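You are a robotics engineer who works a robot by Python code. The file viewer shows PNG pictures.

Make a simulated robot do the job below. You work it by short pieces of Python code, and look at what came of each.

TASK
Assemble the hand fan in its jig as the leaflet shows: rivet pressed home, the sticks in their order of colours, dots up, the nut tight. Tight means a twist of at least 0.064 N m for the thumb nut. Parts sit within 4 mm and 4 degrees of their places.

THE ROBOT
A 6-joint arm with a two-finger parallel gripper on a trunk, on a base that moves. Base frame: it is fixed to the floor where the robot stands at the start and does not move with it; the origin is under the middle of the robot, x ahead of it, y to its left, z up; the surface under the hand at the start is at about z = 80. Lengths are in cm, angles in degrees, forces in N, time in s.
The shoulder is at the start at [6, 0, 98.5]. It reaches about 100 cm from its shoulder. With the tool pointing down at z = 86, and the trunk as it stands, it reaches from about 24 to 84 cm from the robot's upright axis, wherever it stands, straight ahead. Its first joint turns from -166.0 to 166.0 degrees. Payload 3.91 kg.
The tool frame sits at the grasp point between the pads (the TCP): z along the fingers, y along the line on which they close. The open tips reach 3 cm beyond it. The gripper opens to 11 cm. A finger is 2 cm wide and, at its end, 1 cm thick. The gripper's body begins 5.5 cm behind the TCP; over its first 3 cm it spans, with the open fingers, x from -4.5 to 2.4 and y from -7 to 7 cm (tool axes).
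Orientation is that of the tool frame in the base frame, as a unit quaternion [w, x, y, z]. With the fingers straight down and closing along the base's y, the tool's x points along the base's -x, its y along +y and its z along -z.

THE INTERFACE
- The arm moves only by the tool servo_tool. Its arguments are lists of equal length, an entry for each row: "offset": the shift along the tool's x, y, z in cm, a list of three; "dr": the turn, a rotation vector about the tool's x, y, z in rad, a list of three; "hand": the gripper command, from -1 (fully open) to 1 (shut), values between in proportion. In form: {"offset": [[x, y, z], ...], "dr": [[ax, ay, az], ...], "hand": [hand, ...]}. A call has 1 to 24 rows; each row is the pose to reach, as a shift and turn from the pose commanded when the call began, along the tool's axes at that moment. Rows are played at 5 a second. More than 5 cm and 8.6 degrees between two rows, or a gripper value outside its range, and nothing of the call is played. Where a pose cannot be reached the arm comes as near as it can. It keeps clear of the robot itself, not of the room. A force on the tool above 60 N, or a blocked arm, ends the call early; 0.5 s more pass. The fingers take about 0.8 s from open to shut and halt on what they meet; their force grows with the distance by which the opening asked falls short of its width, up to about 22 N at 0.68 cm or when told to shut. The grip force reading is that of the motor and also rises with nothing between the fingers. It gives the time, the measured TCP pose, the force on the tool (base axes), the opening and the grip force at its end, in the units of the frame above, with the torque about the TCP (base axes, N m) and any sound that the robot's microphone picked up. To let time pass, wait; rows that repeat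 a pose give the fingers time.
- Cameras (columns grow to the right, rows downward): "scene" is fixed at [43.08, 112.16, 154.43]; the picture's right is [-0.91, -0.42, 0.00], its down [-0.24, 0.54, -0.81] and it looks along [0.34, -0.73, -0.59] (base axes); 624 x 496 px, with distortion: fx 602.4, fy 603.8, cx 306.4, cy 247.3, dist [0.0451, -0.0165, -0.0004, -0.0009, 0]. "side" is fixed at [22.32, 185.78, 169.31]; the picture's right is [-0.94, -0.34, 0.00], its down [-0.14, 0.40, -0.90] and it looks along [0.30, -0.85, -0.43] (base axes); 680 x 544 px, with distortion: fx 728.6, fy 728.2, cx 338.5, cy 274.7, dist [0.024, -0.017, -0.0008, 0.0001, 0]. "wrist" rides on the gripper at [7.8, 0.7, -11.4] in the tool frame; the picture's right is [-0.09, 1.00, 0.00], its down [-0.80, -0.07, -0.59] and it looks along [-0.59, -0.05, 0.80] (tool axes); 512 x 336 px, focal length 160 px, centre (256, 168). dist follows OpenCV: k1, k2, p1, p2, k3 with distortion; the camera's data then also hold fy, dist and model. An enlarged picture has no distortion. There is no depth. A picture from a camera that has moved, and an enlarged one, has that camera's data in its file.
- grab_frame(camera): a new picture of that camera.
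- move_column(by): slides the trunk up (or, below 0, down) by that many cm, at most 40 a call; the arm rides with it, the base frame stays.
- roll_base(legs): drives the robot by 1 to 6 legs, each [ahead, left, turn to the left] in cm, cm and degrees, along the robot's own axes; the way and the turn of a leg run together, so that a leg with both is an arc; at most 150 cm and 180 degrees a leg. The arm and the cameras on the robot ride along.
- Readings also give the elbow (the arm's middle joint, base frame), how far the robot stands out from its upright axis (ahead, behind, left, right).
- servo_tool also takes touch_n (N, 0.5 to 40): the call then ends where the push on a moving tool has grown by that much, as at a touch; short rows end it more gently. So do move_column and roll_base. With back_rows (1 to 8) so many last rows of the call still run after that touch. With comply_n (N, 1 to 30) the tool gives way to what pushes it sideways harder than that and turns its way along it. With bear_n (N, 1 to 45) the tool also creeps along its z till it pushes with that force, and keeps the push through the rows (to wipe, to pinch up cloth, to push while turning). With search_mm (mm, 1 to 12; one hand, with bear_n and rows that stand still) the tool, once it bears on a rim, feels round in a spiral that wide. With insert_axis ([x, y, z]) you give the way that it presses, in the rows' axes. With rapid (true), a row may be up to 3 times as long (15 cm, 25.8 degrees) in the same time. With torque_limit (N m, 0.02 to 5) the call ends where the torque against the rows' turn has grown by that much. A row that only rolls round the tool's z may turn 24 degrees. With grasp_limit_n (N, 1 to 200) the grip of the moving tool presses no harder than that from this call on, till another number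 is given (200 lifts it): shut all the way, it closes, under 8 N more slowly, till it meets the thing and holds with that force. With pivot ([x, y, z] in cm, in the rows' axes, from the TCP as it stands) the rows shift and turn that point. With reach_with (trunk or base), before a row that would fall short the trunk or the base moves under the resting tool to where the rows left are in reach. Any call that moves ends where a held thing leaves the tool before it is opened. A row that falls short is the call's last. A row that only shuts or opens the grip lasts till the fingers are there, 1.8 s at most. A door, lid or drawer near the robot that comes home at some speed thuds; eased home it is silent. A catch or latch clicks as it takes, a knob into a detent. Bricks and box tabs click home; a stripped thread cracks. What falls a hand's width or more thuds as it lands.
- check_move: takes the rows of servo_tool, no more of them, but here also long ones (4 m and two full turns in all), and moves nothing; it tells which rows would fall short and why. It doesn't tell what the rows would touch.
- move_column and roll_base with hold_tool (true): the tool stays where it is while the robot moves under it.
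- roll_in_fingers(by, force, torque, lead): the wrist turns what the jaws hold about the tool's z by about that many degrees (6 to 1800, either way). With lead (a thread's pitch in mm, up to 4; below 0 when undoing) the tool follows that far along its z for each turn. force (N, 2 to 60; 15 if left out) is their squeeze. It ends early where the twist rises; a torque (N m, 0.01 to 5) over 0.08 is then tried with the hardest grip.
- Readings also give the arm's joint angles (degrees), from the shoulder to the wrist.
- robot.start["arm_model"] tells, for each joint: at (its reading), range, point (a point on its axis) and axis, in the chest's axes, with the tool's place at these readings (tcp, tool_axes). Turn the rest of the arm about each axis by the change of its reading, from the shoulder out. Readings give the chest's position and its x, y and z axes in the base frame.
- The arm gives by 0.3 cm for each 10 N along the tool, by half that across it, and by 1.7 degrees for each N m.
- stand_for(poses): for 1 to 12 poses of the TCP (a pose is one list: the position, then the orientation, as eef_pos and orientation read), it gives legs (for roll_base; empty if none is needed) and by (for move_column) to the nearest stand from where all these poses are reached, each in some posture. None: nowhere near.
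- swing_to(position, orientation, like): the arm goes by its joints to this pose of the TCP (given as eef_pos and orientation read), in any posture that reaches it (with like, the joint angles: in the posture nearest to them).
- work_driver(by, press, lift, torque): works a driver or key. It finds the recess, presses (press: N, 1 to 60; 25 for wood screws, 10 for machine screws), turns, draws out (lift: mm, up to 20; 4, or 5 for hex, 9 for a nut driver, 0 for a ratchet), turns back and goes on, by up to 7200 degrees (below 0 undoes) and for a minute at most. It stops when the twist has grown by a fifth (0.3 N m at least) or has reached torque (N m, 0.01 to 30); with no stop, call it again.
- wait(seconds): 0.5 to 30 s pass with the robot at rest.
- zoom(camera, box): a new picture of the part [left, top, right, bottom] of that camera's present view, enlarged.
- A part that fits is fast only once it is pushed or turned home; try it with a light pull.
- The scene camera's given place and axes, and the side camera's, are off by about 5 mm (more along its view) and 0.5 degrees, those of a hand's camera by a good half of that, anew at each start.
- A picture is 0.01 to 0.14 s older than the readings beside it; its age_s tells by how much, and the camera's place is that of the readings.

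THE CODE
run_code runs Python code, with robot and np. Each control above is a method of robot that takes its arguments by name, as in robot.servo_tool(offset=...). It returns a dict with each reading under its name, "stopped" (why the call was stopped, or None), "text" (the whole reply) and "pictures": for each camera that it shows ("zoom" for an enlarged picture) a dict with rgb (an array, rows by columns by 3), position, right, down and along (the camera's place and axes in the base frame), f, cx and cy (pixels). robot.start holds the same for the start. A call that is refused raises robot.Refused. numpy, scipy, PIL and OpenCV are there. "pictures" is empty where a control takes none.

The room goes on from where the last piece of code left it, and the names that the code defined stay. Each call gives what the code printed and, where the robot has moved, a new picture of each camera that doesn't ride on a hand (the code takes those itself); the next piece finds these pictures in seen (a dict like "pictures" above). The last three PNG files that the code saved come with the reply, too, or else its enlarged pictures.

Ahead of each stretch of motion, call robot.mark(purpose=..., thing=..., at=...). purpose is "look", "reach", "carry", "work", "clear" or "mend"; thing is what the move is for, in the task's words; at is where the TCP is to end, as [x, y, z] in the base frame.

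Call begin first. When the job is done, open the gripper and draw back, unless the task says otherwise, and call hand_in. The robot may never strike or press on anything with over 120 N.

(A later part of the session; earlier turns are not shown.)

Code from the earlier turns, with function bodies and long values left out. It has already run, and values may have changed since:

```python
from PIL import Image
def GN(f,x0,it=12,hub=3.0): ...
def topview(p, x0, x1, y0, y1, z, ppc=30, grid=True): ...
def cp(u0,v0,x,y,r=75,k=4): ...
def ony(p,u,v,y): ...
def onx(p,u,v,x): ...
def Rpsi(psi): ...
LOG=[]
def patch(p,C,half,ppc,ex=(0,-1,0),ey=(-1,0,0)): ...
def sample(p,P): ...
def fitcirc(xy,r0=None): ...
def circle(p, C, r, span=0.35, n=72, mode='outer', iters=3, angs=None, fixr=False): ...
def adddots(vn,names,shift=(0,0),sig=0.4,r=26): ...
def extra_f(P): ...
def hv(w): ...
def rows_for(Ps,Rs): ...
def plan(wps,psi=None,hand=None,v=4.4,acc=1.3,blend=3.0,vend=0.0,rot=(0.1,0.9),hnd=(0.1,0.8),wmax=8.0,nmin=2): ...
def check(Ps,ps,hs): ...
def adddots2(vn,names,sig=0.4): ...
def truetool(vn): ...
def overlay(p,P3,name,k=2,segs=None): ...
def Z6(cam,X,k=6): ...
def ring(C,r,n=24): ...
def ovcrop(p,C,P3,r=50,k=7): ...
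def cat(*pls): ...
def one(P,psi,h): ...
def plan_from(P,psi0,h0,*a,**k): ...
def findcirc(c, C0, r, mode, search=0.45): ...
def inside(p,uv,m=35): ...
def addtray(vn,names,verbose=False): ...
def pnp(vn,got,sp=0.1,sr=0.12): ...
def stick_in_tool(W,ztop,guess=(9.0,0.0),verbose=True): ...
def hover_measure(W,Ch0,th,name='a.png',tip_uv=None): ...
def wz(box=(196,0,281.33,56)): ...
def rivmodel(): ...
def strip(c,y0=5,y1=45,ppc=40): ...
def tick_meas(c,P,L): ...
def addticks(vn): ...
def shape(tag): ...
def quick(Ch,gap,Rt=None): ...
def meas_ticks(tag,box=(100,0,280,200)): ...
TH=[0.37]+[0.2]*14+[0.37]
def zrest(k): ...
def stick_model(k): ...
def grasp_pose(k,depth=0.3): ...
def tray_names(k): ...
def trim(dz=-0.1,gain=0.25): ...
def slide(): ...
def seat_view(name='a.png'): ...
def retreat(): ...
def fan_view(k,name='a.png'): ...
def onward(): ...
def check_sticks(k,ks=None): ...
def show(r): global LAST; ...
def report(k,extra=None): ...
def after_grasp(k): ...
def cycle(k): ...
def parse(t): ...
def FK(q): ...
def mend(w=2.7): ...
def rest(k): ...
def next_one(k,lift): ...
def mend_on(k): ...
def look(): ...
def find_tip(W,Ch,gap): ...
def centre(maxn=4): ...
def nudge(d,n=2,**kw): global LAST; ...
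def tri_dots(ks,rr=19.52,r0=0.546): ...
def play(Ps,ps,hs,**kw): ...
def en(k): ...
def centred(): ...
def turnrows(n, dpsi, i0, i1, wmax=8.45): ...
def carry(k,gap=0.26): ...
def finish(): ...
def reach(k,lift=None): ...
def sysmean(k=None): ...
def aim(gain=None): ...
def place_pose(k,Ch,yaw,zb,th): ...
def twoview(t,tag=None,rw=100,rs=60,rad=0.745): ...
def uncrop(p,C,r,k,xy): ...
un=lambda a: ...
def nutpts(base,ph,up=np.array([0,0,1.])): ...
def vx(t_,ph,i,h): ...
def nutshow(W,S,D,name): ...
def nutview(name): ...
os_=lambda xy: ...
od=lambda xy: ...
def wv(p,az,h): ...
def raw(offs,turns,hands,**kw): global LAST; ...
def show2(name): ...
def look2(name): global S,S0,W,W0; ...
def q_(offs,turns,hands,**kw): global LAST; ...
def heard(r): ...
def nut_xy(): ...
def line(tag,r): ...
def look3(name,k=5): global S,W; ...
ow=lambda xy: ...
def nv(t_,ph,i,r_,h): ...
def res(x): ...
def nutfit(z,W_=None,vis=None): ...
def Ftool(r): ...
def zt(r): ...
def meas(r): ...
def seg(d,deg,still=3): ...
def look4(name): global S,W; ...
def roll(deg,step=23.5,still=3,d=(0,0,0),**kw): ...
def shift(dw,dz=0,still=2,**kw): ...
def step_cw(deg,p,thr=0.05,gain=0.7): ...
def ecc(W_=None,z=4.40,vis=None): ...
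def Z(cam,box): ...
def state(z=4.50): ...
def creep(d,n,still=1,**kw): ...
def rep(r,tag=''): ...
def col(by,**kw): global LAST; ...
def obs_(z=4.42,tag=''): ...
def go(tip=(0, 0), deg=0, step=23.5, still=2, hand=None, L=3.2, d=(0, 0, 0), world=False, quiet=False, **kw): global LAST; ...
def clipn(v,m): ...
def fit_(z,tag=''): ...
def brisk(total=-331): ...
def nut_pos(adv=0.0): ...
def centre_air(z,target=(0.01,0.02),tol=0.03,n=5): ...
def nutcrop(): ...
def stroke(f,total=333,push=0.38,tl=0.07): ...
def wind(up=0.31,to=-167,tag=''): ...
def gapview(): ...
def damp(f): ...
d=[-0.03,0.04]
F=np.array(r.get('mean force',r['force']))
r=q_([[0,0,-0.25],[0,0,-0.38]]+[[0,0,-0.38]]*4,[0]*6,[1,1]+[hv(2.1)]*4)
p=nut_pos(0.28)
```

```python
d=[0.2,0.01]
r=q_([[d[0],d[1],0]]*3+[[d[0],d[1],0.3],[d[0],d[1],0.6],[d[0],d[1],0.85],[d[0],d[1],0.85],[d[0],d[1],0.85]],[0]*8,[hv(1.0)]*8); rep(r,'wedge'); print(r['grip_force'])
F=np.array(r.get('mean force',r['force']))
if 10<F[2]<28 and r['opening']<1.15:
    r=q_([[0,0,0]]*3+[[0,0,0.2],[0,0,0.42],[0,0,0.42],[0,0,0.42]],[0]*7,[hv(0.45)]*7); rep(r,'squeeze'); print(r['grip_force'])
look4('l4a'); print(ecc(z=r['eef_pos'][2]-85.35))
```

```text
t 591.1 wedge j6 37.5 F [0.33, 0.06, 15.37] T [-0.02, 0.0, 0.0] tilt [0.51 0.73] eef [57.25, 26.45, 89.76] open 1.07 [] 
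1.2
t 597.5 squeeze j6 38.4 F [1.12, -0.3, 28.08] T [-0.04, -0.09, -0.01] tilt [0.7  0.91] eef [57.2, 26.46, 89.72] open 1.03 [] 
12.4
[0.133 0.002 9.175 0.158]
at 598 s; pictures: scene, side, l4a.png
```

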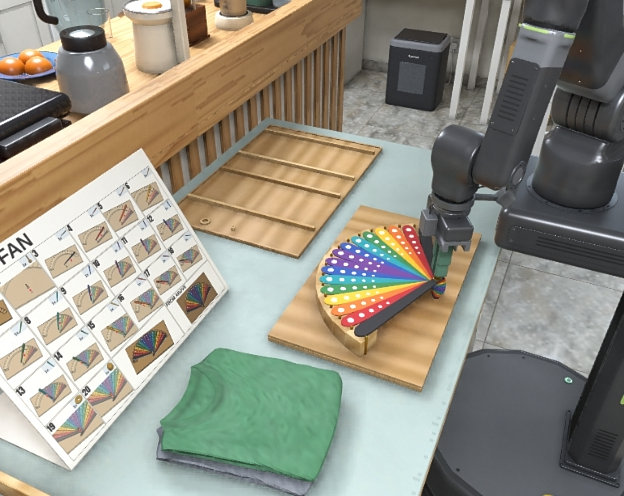

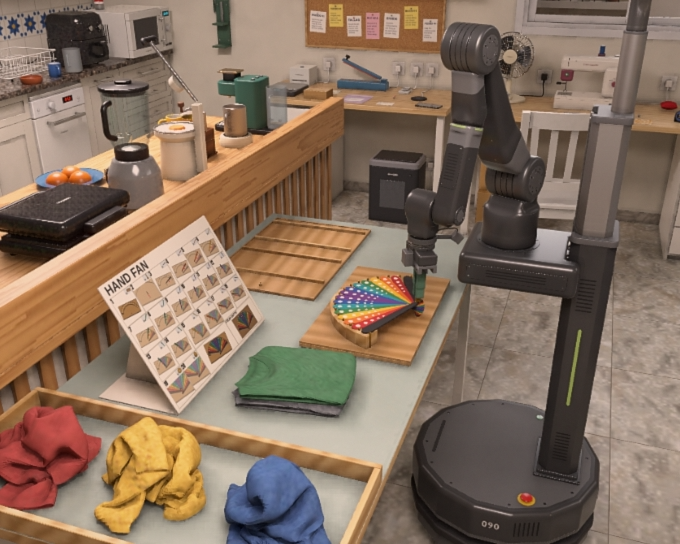

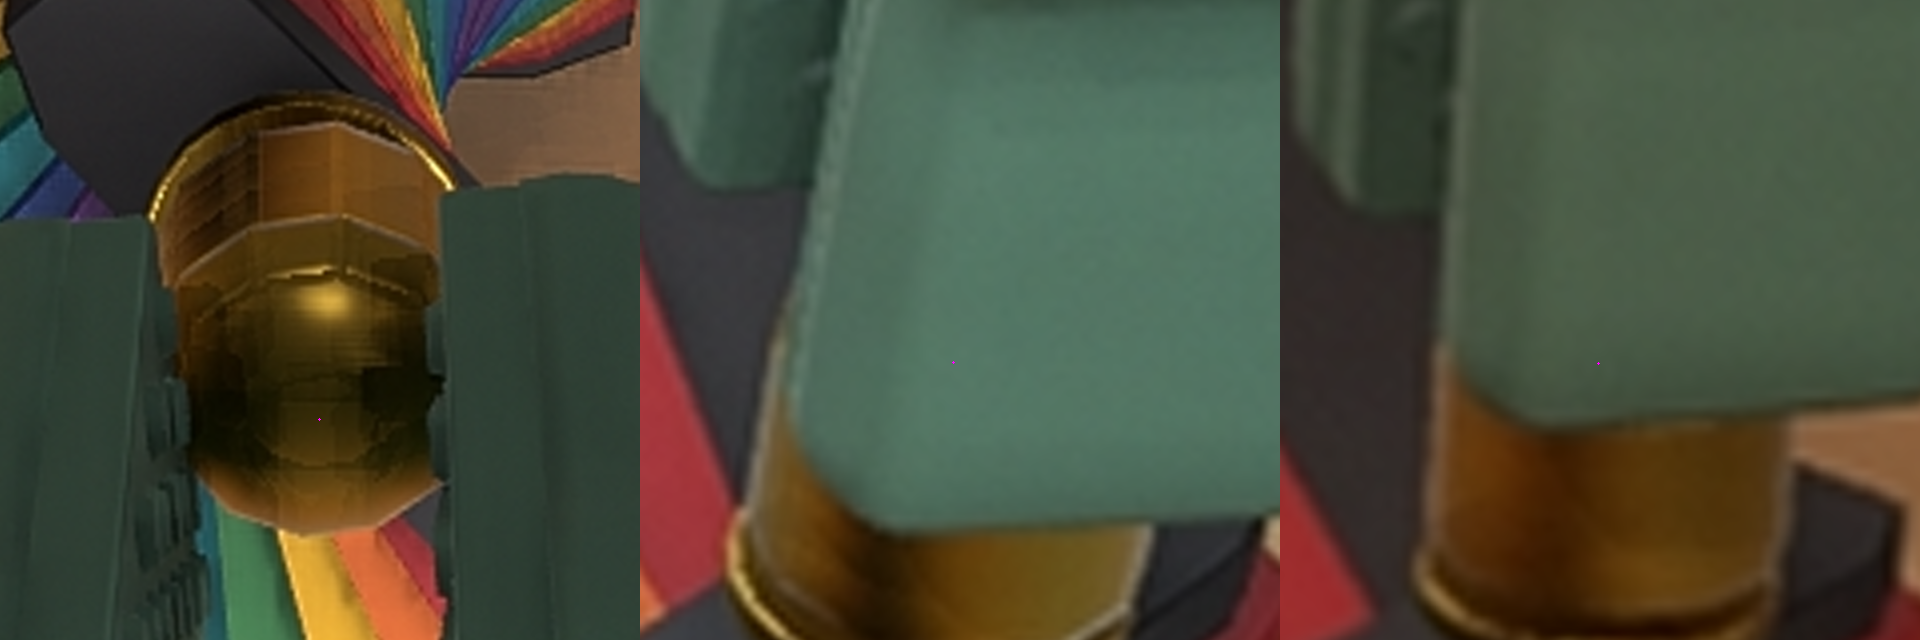

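```python
tn=[2,4,6,8,10,12]
r=q_([[0,0,0]]*len(tn),tn,[hv(0.45)]*len(tn),torque_limit=0.14); rep(r,'tighten'); print(r['grip_force'])
for k in range(6):
    g=robot.grab_frame(camera='wrist'); print(g.get('time_s'),g.get('force'),g.get('ft_torque'))
look4('l4b'); print(ecc(z=r['eef_pos'][2]-85.35))
```

```text
t 599.9 tighten j6 49.1 F [-0.6, -0.4, 27.8] T [-0.04, -0.02, 0.03] tilt [0.55 0.9 ] eef [57.22, 26.45, 89.73] open 1.02 [] 
12.2
None None None
None None None
None None None
None None None
None None None
None None None
[-0.007  0.016  6.877  0.154]
at 600 s; pictures: scene, side, l4b.png
```

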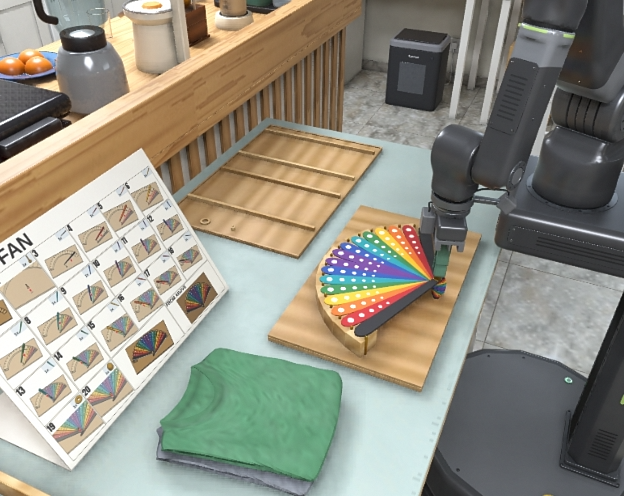

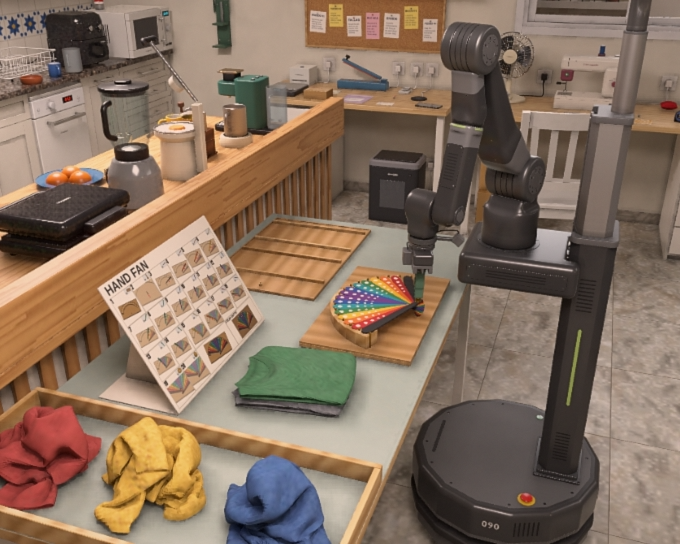

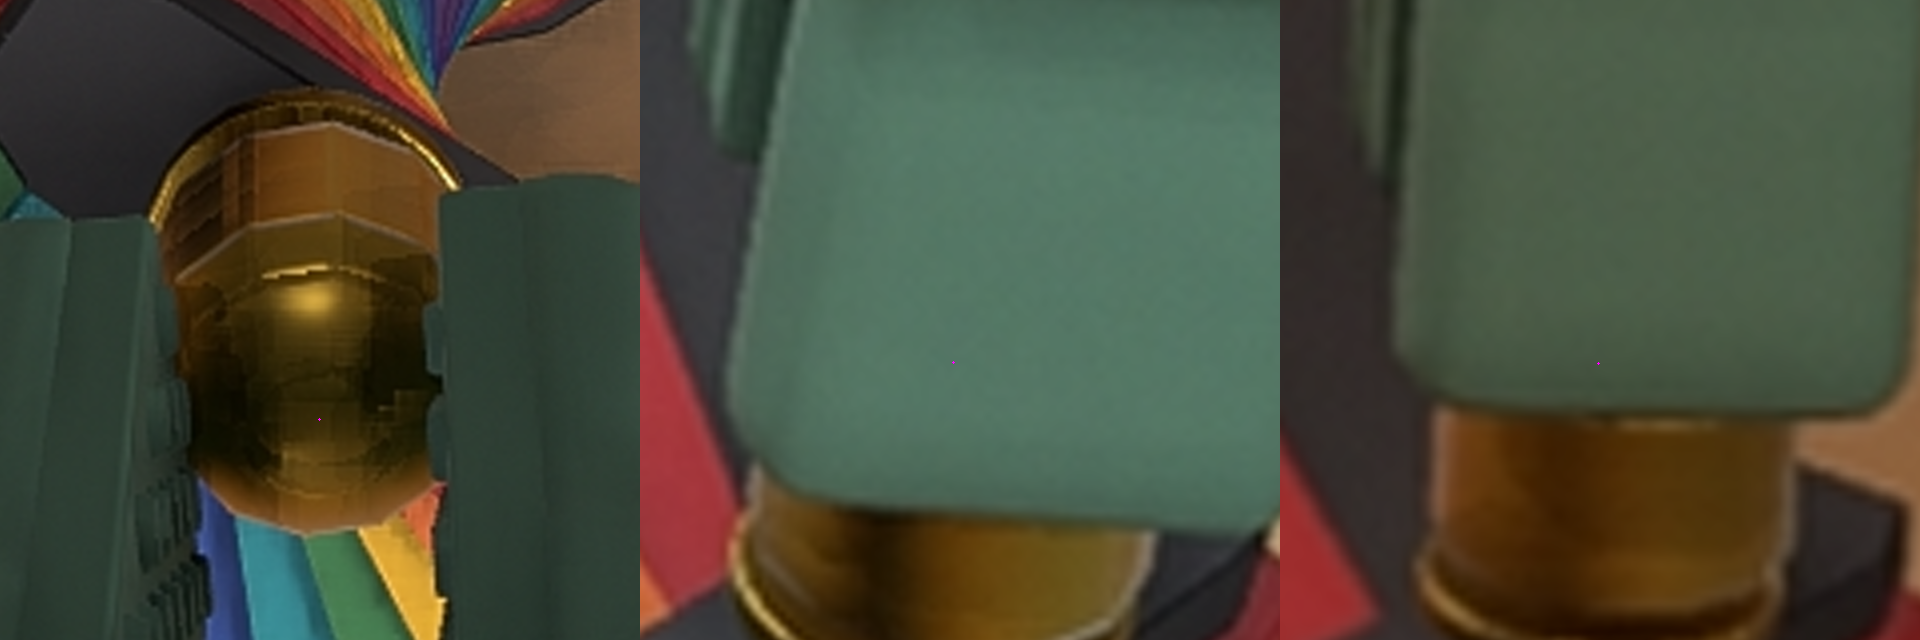

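```python
r=go(d=(0.1,-0.03,0.28),world=True,still=3,hand=hv(0.45)); print(r['grip_force'])
F=np.array(r.get('mean force',r['force']))
if 30<F[2]<45 and r['opening']<1.2 and np.hypot(*F[:2])<4:
    tn=[3]+list(3+np.arange(1,16)*6.0)
    r=q_([[0,0,0]]*len(tn),tn,[hv(0.45)]*len(tn),torque_limit=0.12); rep(r,'tighten'); print(r['grip_force'])
look4('l4b')
```

```text
t 600.8 tip [0. 0.] d [-0.085 -0.061  0.28 ] turn 0 j6 49.1 F [0.02, -1.5, 36.7] T [-0.07, 0.03, 0.02] tilt [0.55 0.9 ] eef [57.24, 26.47, 89.71] open 1.02 [] 
12.0
t 603.3 tighten j6 76.5 F [0.6, -0.2, 9.0] T [-0.03, -0.02, -0.02] tilt [0.75 0.98] eef [57.28, 26.43, 89.88] open 0.44 [] stopped in row 7: the torque grew by the amount asked; the commanded pose is now the measured one
0.2
at 603 s; pictures: scene, side, l4b.png
```

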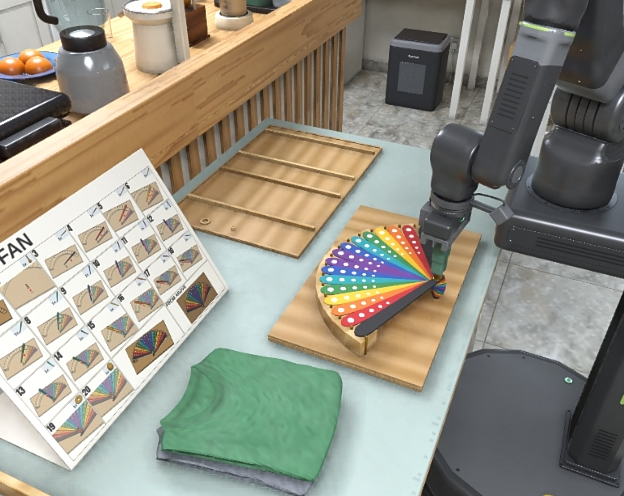

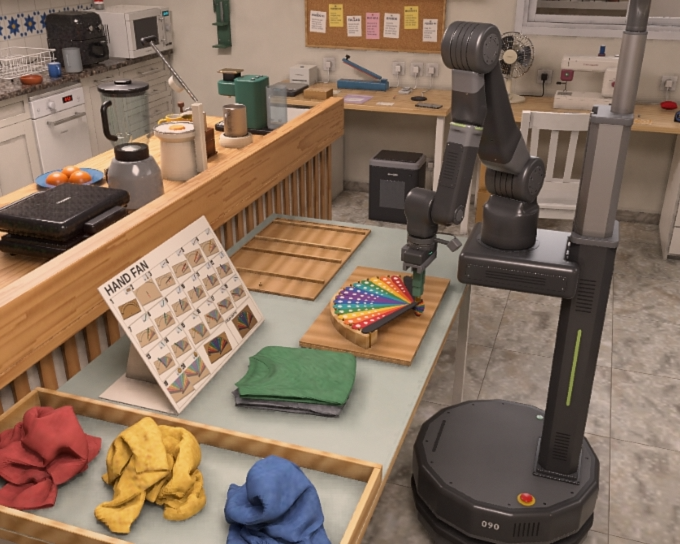

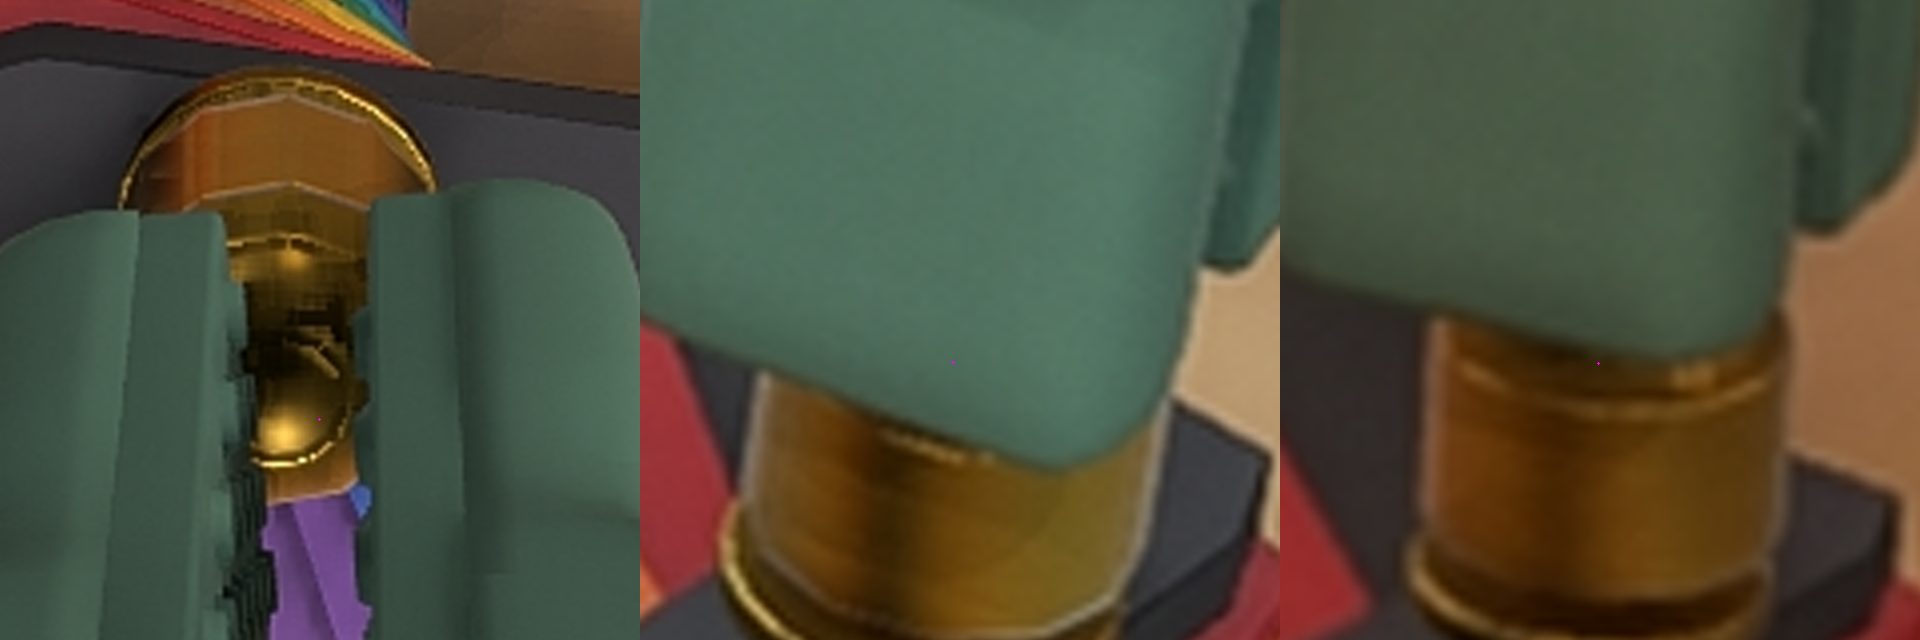

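```python
import os,re
for t in LOG:
    h=[l for l in t.split('\n') if l.startswith('heard')]
    if h:
        tm=re.search(r'time_s: ([\d.]+)',t); f=re.search(r'\nforce: (\[.*?\])',t); e=re.search(r'eef_pos: (\[.*?\])',t)
        print(tm.group(1),h,f.group(1),e.group(1))
print(sorted(os.listdir('.'),key=lambda f:os.path.getmtime(f)))
print([round(zrest(j),3) for j in range(16)],TH)
```

```text
17.5 ['heard: snap'] [-3.2, 0.2, -2.8] [57.36, 26.37, 86.33]
32.1 ['heard: pop'] [-0.5, 0.6, -0.3] [60.95, 17.87, 87.97]
37.4 ['heard: snap'] [-0.3, 0.1, 10.8] [56.03, 25.72, 89.09]
48.7 ['heard: pop'] [0.1, 0.5, 0.3] [60.63, 18.03, 84.75]
52.6 ['heard: snap'] [0.1, -2.2, 11.2] [55.86, 25.69, 89.16]
58.7 ['heard: pop'] [0.0, 0.3, -1.0] [60.56, 18.1, 88.26]
64.0 ['heard: snap'] [1.3, -2.0, 11.4] [56.86, 26.26, 89.07]
99.9 ['heard: pop'] [0.2, 0.0, -0.7] [64.09, 20.42, 85.55]
105.2 ['heard: snap'] [-0.3, -1.4, 10.7] [58.57, 27.85, 89.13]
127.3 ['heard: pop'] [-0.6, 0.2, 1.0] [65.5, 22.81, 86.1]
130.0 ['heard: snap'] [-1.3, 0.1, 11.9] [57.82, 28.1, 89.11]
169.1 ['heard: pop'] [-0.4, -0.8, 1.5] [66.31, 26.95, 86.54]
171.8 ['heard: snap'] [-2.0, -0.1, 11.4] [57.01, 28.15, 89.15]
190.0 ['heard: pop'] [0.0, 0.4, -0.6] [66.08, 28.51, 86.85]
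193.1 ['heard: snap'] [1.8, -1.9, 11.3] [56.72, 28.21, 89.16]
292.7 ['heard: pop'] [-0.2, 0.8, -0.6] [57.37, 26.33, 88.44]
295.7 ['heard: snap'] [1.8, 0.8, 11.6] [58.91, 26.78, 89.14]
307.1 ['heard: pop'] [0.0, -0.8, 1.2] [57.23, 26.2, 88.93]
322.9 ['heard: snap'] [-0.1, -0.5, 29.0] [57.38, 26.3, 90.13]
326.5 ['heard: pop'] [0.1, -0.2, 26.1] [57.22, 26.34, 90.11]
330.0 ['heard: snap'] [2.0, -1.0, 29.7] [57.32, 26.35, 90.18]
334.7 ['heard: pop'] [-0.2, -0.2, 5.1] [57.29, 26.36, 90.12]
352.1 ['heard: snap'] [-2.1, -2.0, 31.4] [57.19, 26.25, 90.18]
358.4 ['heard: pop'] [-0.4, 0.2, 0.4] [57.44, 26.39, 88.59]
436.4 ['heard: snap'] [0.0, -1.2, 28.7] [57.12, 26.33, 90.18]
437.5 ['heard: pop'] [0.4, -0.8, 26.8] [57.27, 26.4, 90.09]
497.7 ['heard: snap'] [1.3, 0.4, 12.6] [57.2, 26.26, 88.98]
504.8 ['heard: pop'] [-0.2, 0.4, 1.1] [57.32, 26.14, 90.15]
['now.json', 'printed.txt', 'ms.png', 'md.png', 'mw.png', 'g.png', 'c.png', 'b.png', 'a.png', 'n1.png', 'n2.png', 'n3.png', 'n4.png', 'n4a.png', 'n4b.png', 'n5a.png', 'n5b.png', 'n6a.png', 'n6b.png', 'n7a.png', 'n7b.png', 'h1.png', 'h2.png', 'h3.png', 'n8a.png', 'n8b.png', 'n9a.png', 'n9b.png', 'n10a.png', 'n10b.png', 'p1.png', 'p2.png', 'p3.png', 'p4.png', 'p5.png', 'q1.png', 'q1b.png', 'q2.png', 'r1.png', 'q3.png', 's1.png', 's2.png', 's3.png', 's4.png', 't1.png', 't2.png', 't3.png', 't4.png', 'u1.png', 'u2.png', 'v1.png', 'v2.png', 'v3.png', 'cur.png', 'tray.png', 'e1.png', 'leaf.png', 'w2.png', 'w1.png', 'sc.png', 'l4.png', 'gap.png', 'l4a.png', 'l4b.png', '.new', '.shown', '.mark', 'pics', '.link']
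[np.float64(81.519), np.float64(81.889), np.float64(82.092), np.float64(82.295), np.float64(82.498), np.float64(82.701), np.float64(82.904), np.float64(83.107), np.float64(83.31), np.float64(83.513), np.float64(83.716), np.float64(83.919), np.float64(84.122), np.float64(84.325), np.float64(84.528), np.float64(84.731)] [0.37, 0.2, 0.2, 0.2, 0.2, 0.2, 0.2, 0.2, 0.2, 0.2, 0.2, 0.2, 0.2, 0.2, 0.2, 0.37]
at 603 s; pictures: none, as the robot has not moved
```

```python
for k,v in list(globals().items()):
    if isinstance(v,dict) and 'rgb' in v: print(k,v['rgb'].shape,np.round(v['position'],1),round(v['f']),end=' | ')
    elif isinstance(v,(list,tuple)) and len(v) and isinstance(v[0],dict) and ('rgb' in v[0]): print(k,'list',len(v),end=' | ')
z=robot.zoom(camera='side',box=[100,235,213,326])['pictures']['zoom']; Image.fromarray(z['rgb']).resize((1360,1088),Image.LANCZOS).save('a.png')
z=robot.zoom(camera='scene',box=[0,235,104,318])['pictures']['zoom']; Image.fromarray(z['rgb']).resize((1248,992),Image.LANCZOS).save('b.png')
```

```text
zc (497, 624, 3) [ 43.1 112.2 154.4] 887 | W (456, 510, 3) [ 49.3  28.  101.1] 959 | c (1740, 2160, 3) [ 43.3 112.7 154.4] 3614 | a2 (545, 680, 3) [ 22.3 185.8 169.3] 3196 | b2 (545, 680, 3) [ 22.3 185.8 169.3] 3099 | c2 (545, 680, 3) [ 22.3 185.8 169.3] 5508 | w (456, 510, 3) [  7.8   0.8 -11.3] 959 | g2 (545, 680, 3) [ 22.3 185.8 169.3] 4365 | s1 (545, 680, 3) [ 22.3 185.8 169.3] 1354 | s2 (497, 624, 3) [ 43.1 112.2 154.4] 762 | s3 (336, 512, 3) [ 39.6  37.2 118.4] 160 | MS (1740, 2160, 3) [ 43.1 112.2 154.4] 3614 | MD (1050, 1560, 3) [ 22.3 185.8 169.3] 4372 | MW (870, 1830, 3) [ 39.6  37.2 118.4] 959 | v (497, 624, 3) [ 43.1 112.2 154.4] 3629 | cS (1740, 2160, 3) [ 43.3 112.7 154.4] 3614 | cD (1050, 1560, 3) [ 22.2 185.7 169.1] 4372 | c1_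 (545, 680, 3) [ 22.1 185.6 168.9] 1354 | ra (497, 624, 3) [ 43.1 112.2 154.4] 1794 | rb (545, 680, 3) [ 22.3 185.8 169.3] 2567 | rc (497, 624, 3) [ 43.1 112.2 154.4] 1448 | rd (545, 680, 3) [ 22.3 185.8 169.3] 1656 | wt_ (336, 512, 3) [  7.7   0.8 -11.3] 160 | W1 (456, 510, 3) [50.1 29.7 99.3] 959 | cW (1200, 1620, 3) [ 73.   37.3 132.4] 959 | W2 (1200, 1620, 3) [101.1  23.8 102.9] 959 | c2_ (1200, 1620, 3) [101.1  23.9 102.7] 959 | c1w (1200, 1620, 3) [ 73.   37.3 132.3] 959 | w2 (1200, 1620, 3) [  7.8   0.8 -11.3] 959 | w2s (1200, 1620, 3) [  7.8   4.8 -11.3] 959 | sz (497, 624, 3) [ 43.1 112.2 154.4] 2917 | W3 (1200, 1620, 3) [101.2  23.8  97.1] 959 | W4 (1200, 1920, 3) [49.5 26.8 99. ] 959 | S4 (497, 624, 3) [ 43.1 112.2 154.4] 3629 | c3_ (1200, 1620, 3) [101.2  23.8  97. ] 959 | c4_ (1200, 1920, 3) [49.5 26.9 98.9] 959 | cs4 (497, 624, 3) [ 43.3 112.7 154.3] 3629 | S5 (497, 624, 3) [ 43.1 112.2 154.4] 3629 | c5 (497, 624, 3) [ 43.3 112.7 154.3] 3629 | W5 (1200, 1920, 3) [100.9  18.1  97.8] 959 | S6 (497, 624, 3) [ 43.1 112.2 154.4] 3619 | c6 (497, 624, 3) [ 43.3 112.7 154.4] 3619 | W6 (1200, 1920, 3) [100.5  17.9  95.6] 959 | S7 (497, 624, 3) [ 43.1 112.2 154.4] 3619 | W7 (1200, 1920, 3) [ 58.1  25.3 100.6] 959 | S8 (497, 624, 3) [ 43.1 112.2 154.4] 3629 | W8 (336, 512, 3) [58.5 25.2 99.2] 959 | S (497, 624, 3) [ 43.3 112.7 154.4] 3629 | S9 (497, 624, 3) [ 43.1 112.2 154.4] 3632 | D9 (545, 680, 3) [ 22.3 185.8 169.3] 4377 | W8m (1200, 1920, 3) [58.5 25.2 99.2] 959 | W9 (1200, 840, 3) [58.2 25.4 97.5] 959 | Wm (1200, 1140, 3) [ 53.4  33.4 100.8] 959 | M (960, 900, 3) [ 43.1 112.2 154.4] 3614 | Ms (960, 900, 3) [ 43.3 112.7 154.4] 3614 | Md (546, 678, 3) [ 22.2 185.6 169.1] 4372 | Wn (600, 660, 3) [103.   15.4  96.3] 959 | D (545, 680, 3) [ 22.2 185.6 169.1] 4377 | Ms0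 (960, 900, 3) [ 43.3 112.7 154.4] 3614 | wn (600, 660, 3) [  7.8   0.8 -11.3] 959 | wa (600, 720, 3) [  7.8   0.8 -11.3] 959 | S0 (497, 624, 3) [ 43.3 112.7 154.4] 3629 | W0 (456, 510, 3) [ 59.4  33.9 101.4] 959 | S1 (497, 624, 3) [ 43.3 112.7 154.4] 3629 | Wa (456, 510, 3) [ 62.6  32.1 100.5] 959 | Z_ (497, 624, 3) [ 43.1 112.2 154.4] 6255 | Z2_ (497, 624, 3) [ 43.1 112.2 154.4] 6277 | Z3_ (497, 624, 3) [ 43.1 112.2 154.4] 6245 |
at 603 s; pictures: a.png, b.png
```

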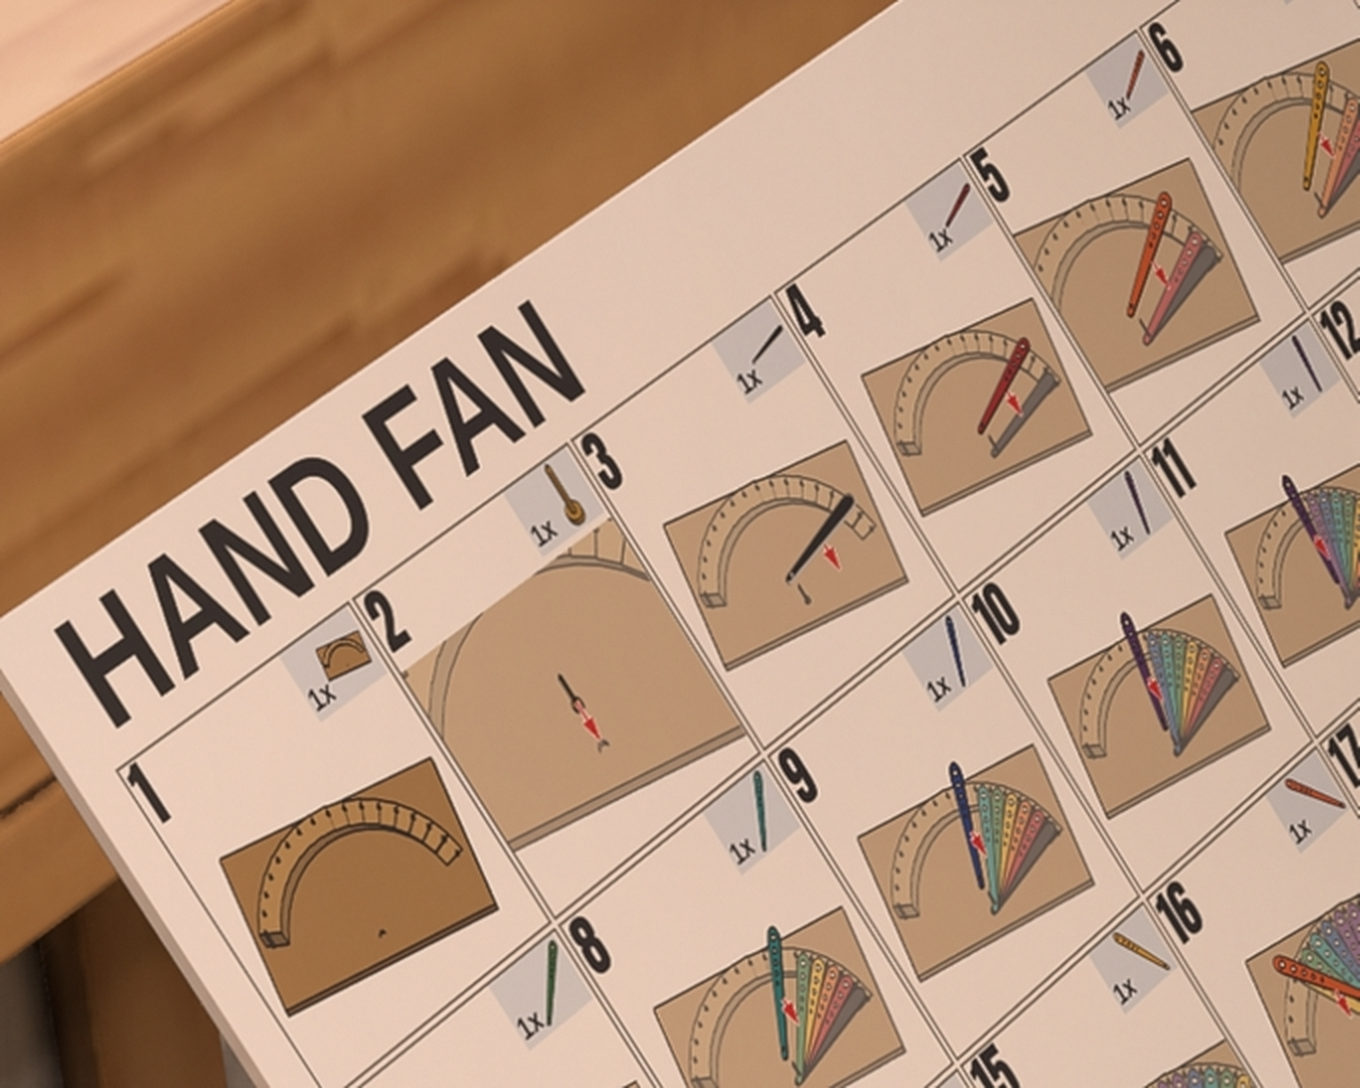

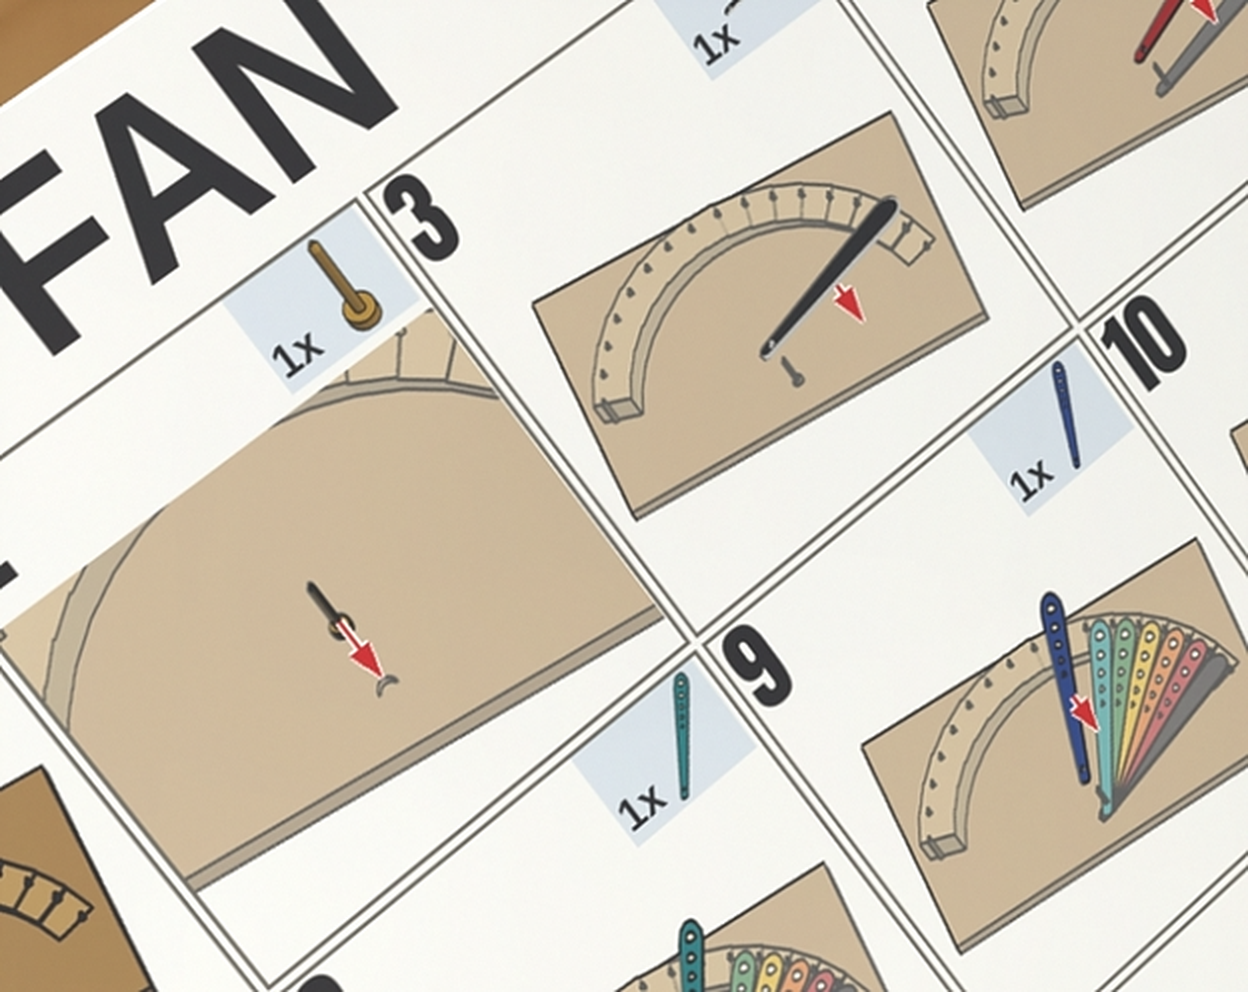

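```python
ims=[]
for n in ['S4','S5','S6','S7','S8','S9']:
    im=Image.fromarray(globals()[n]['rgb']); ims.append(np.array(im.resize((624,497))))
Image.fromarray(np.vstack([np.hstack(ims[:3]),np.hstack(ims[3:])])).save('a.png')
ims=[np.array(Image.fromarray(globals()[n]['rgb']).resize((960,600))) for n in ['W4','W7','W8m','W5']]
Image.fromarray(np.vstack([np.hstack(ims[:2]),np.hstack(ims[2:])])).save('b.png')
```

```text
at 603 s; pictures: a.png, b.png
```

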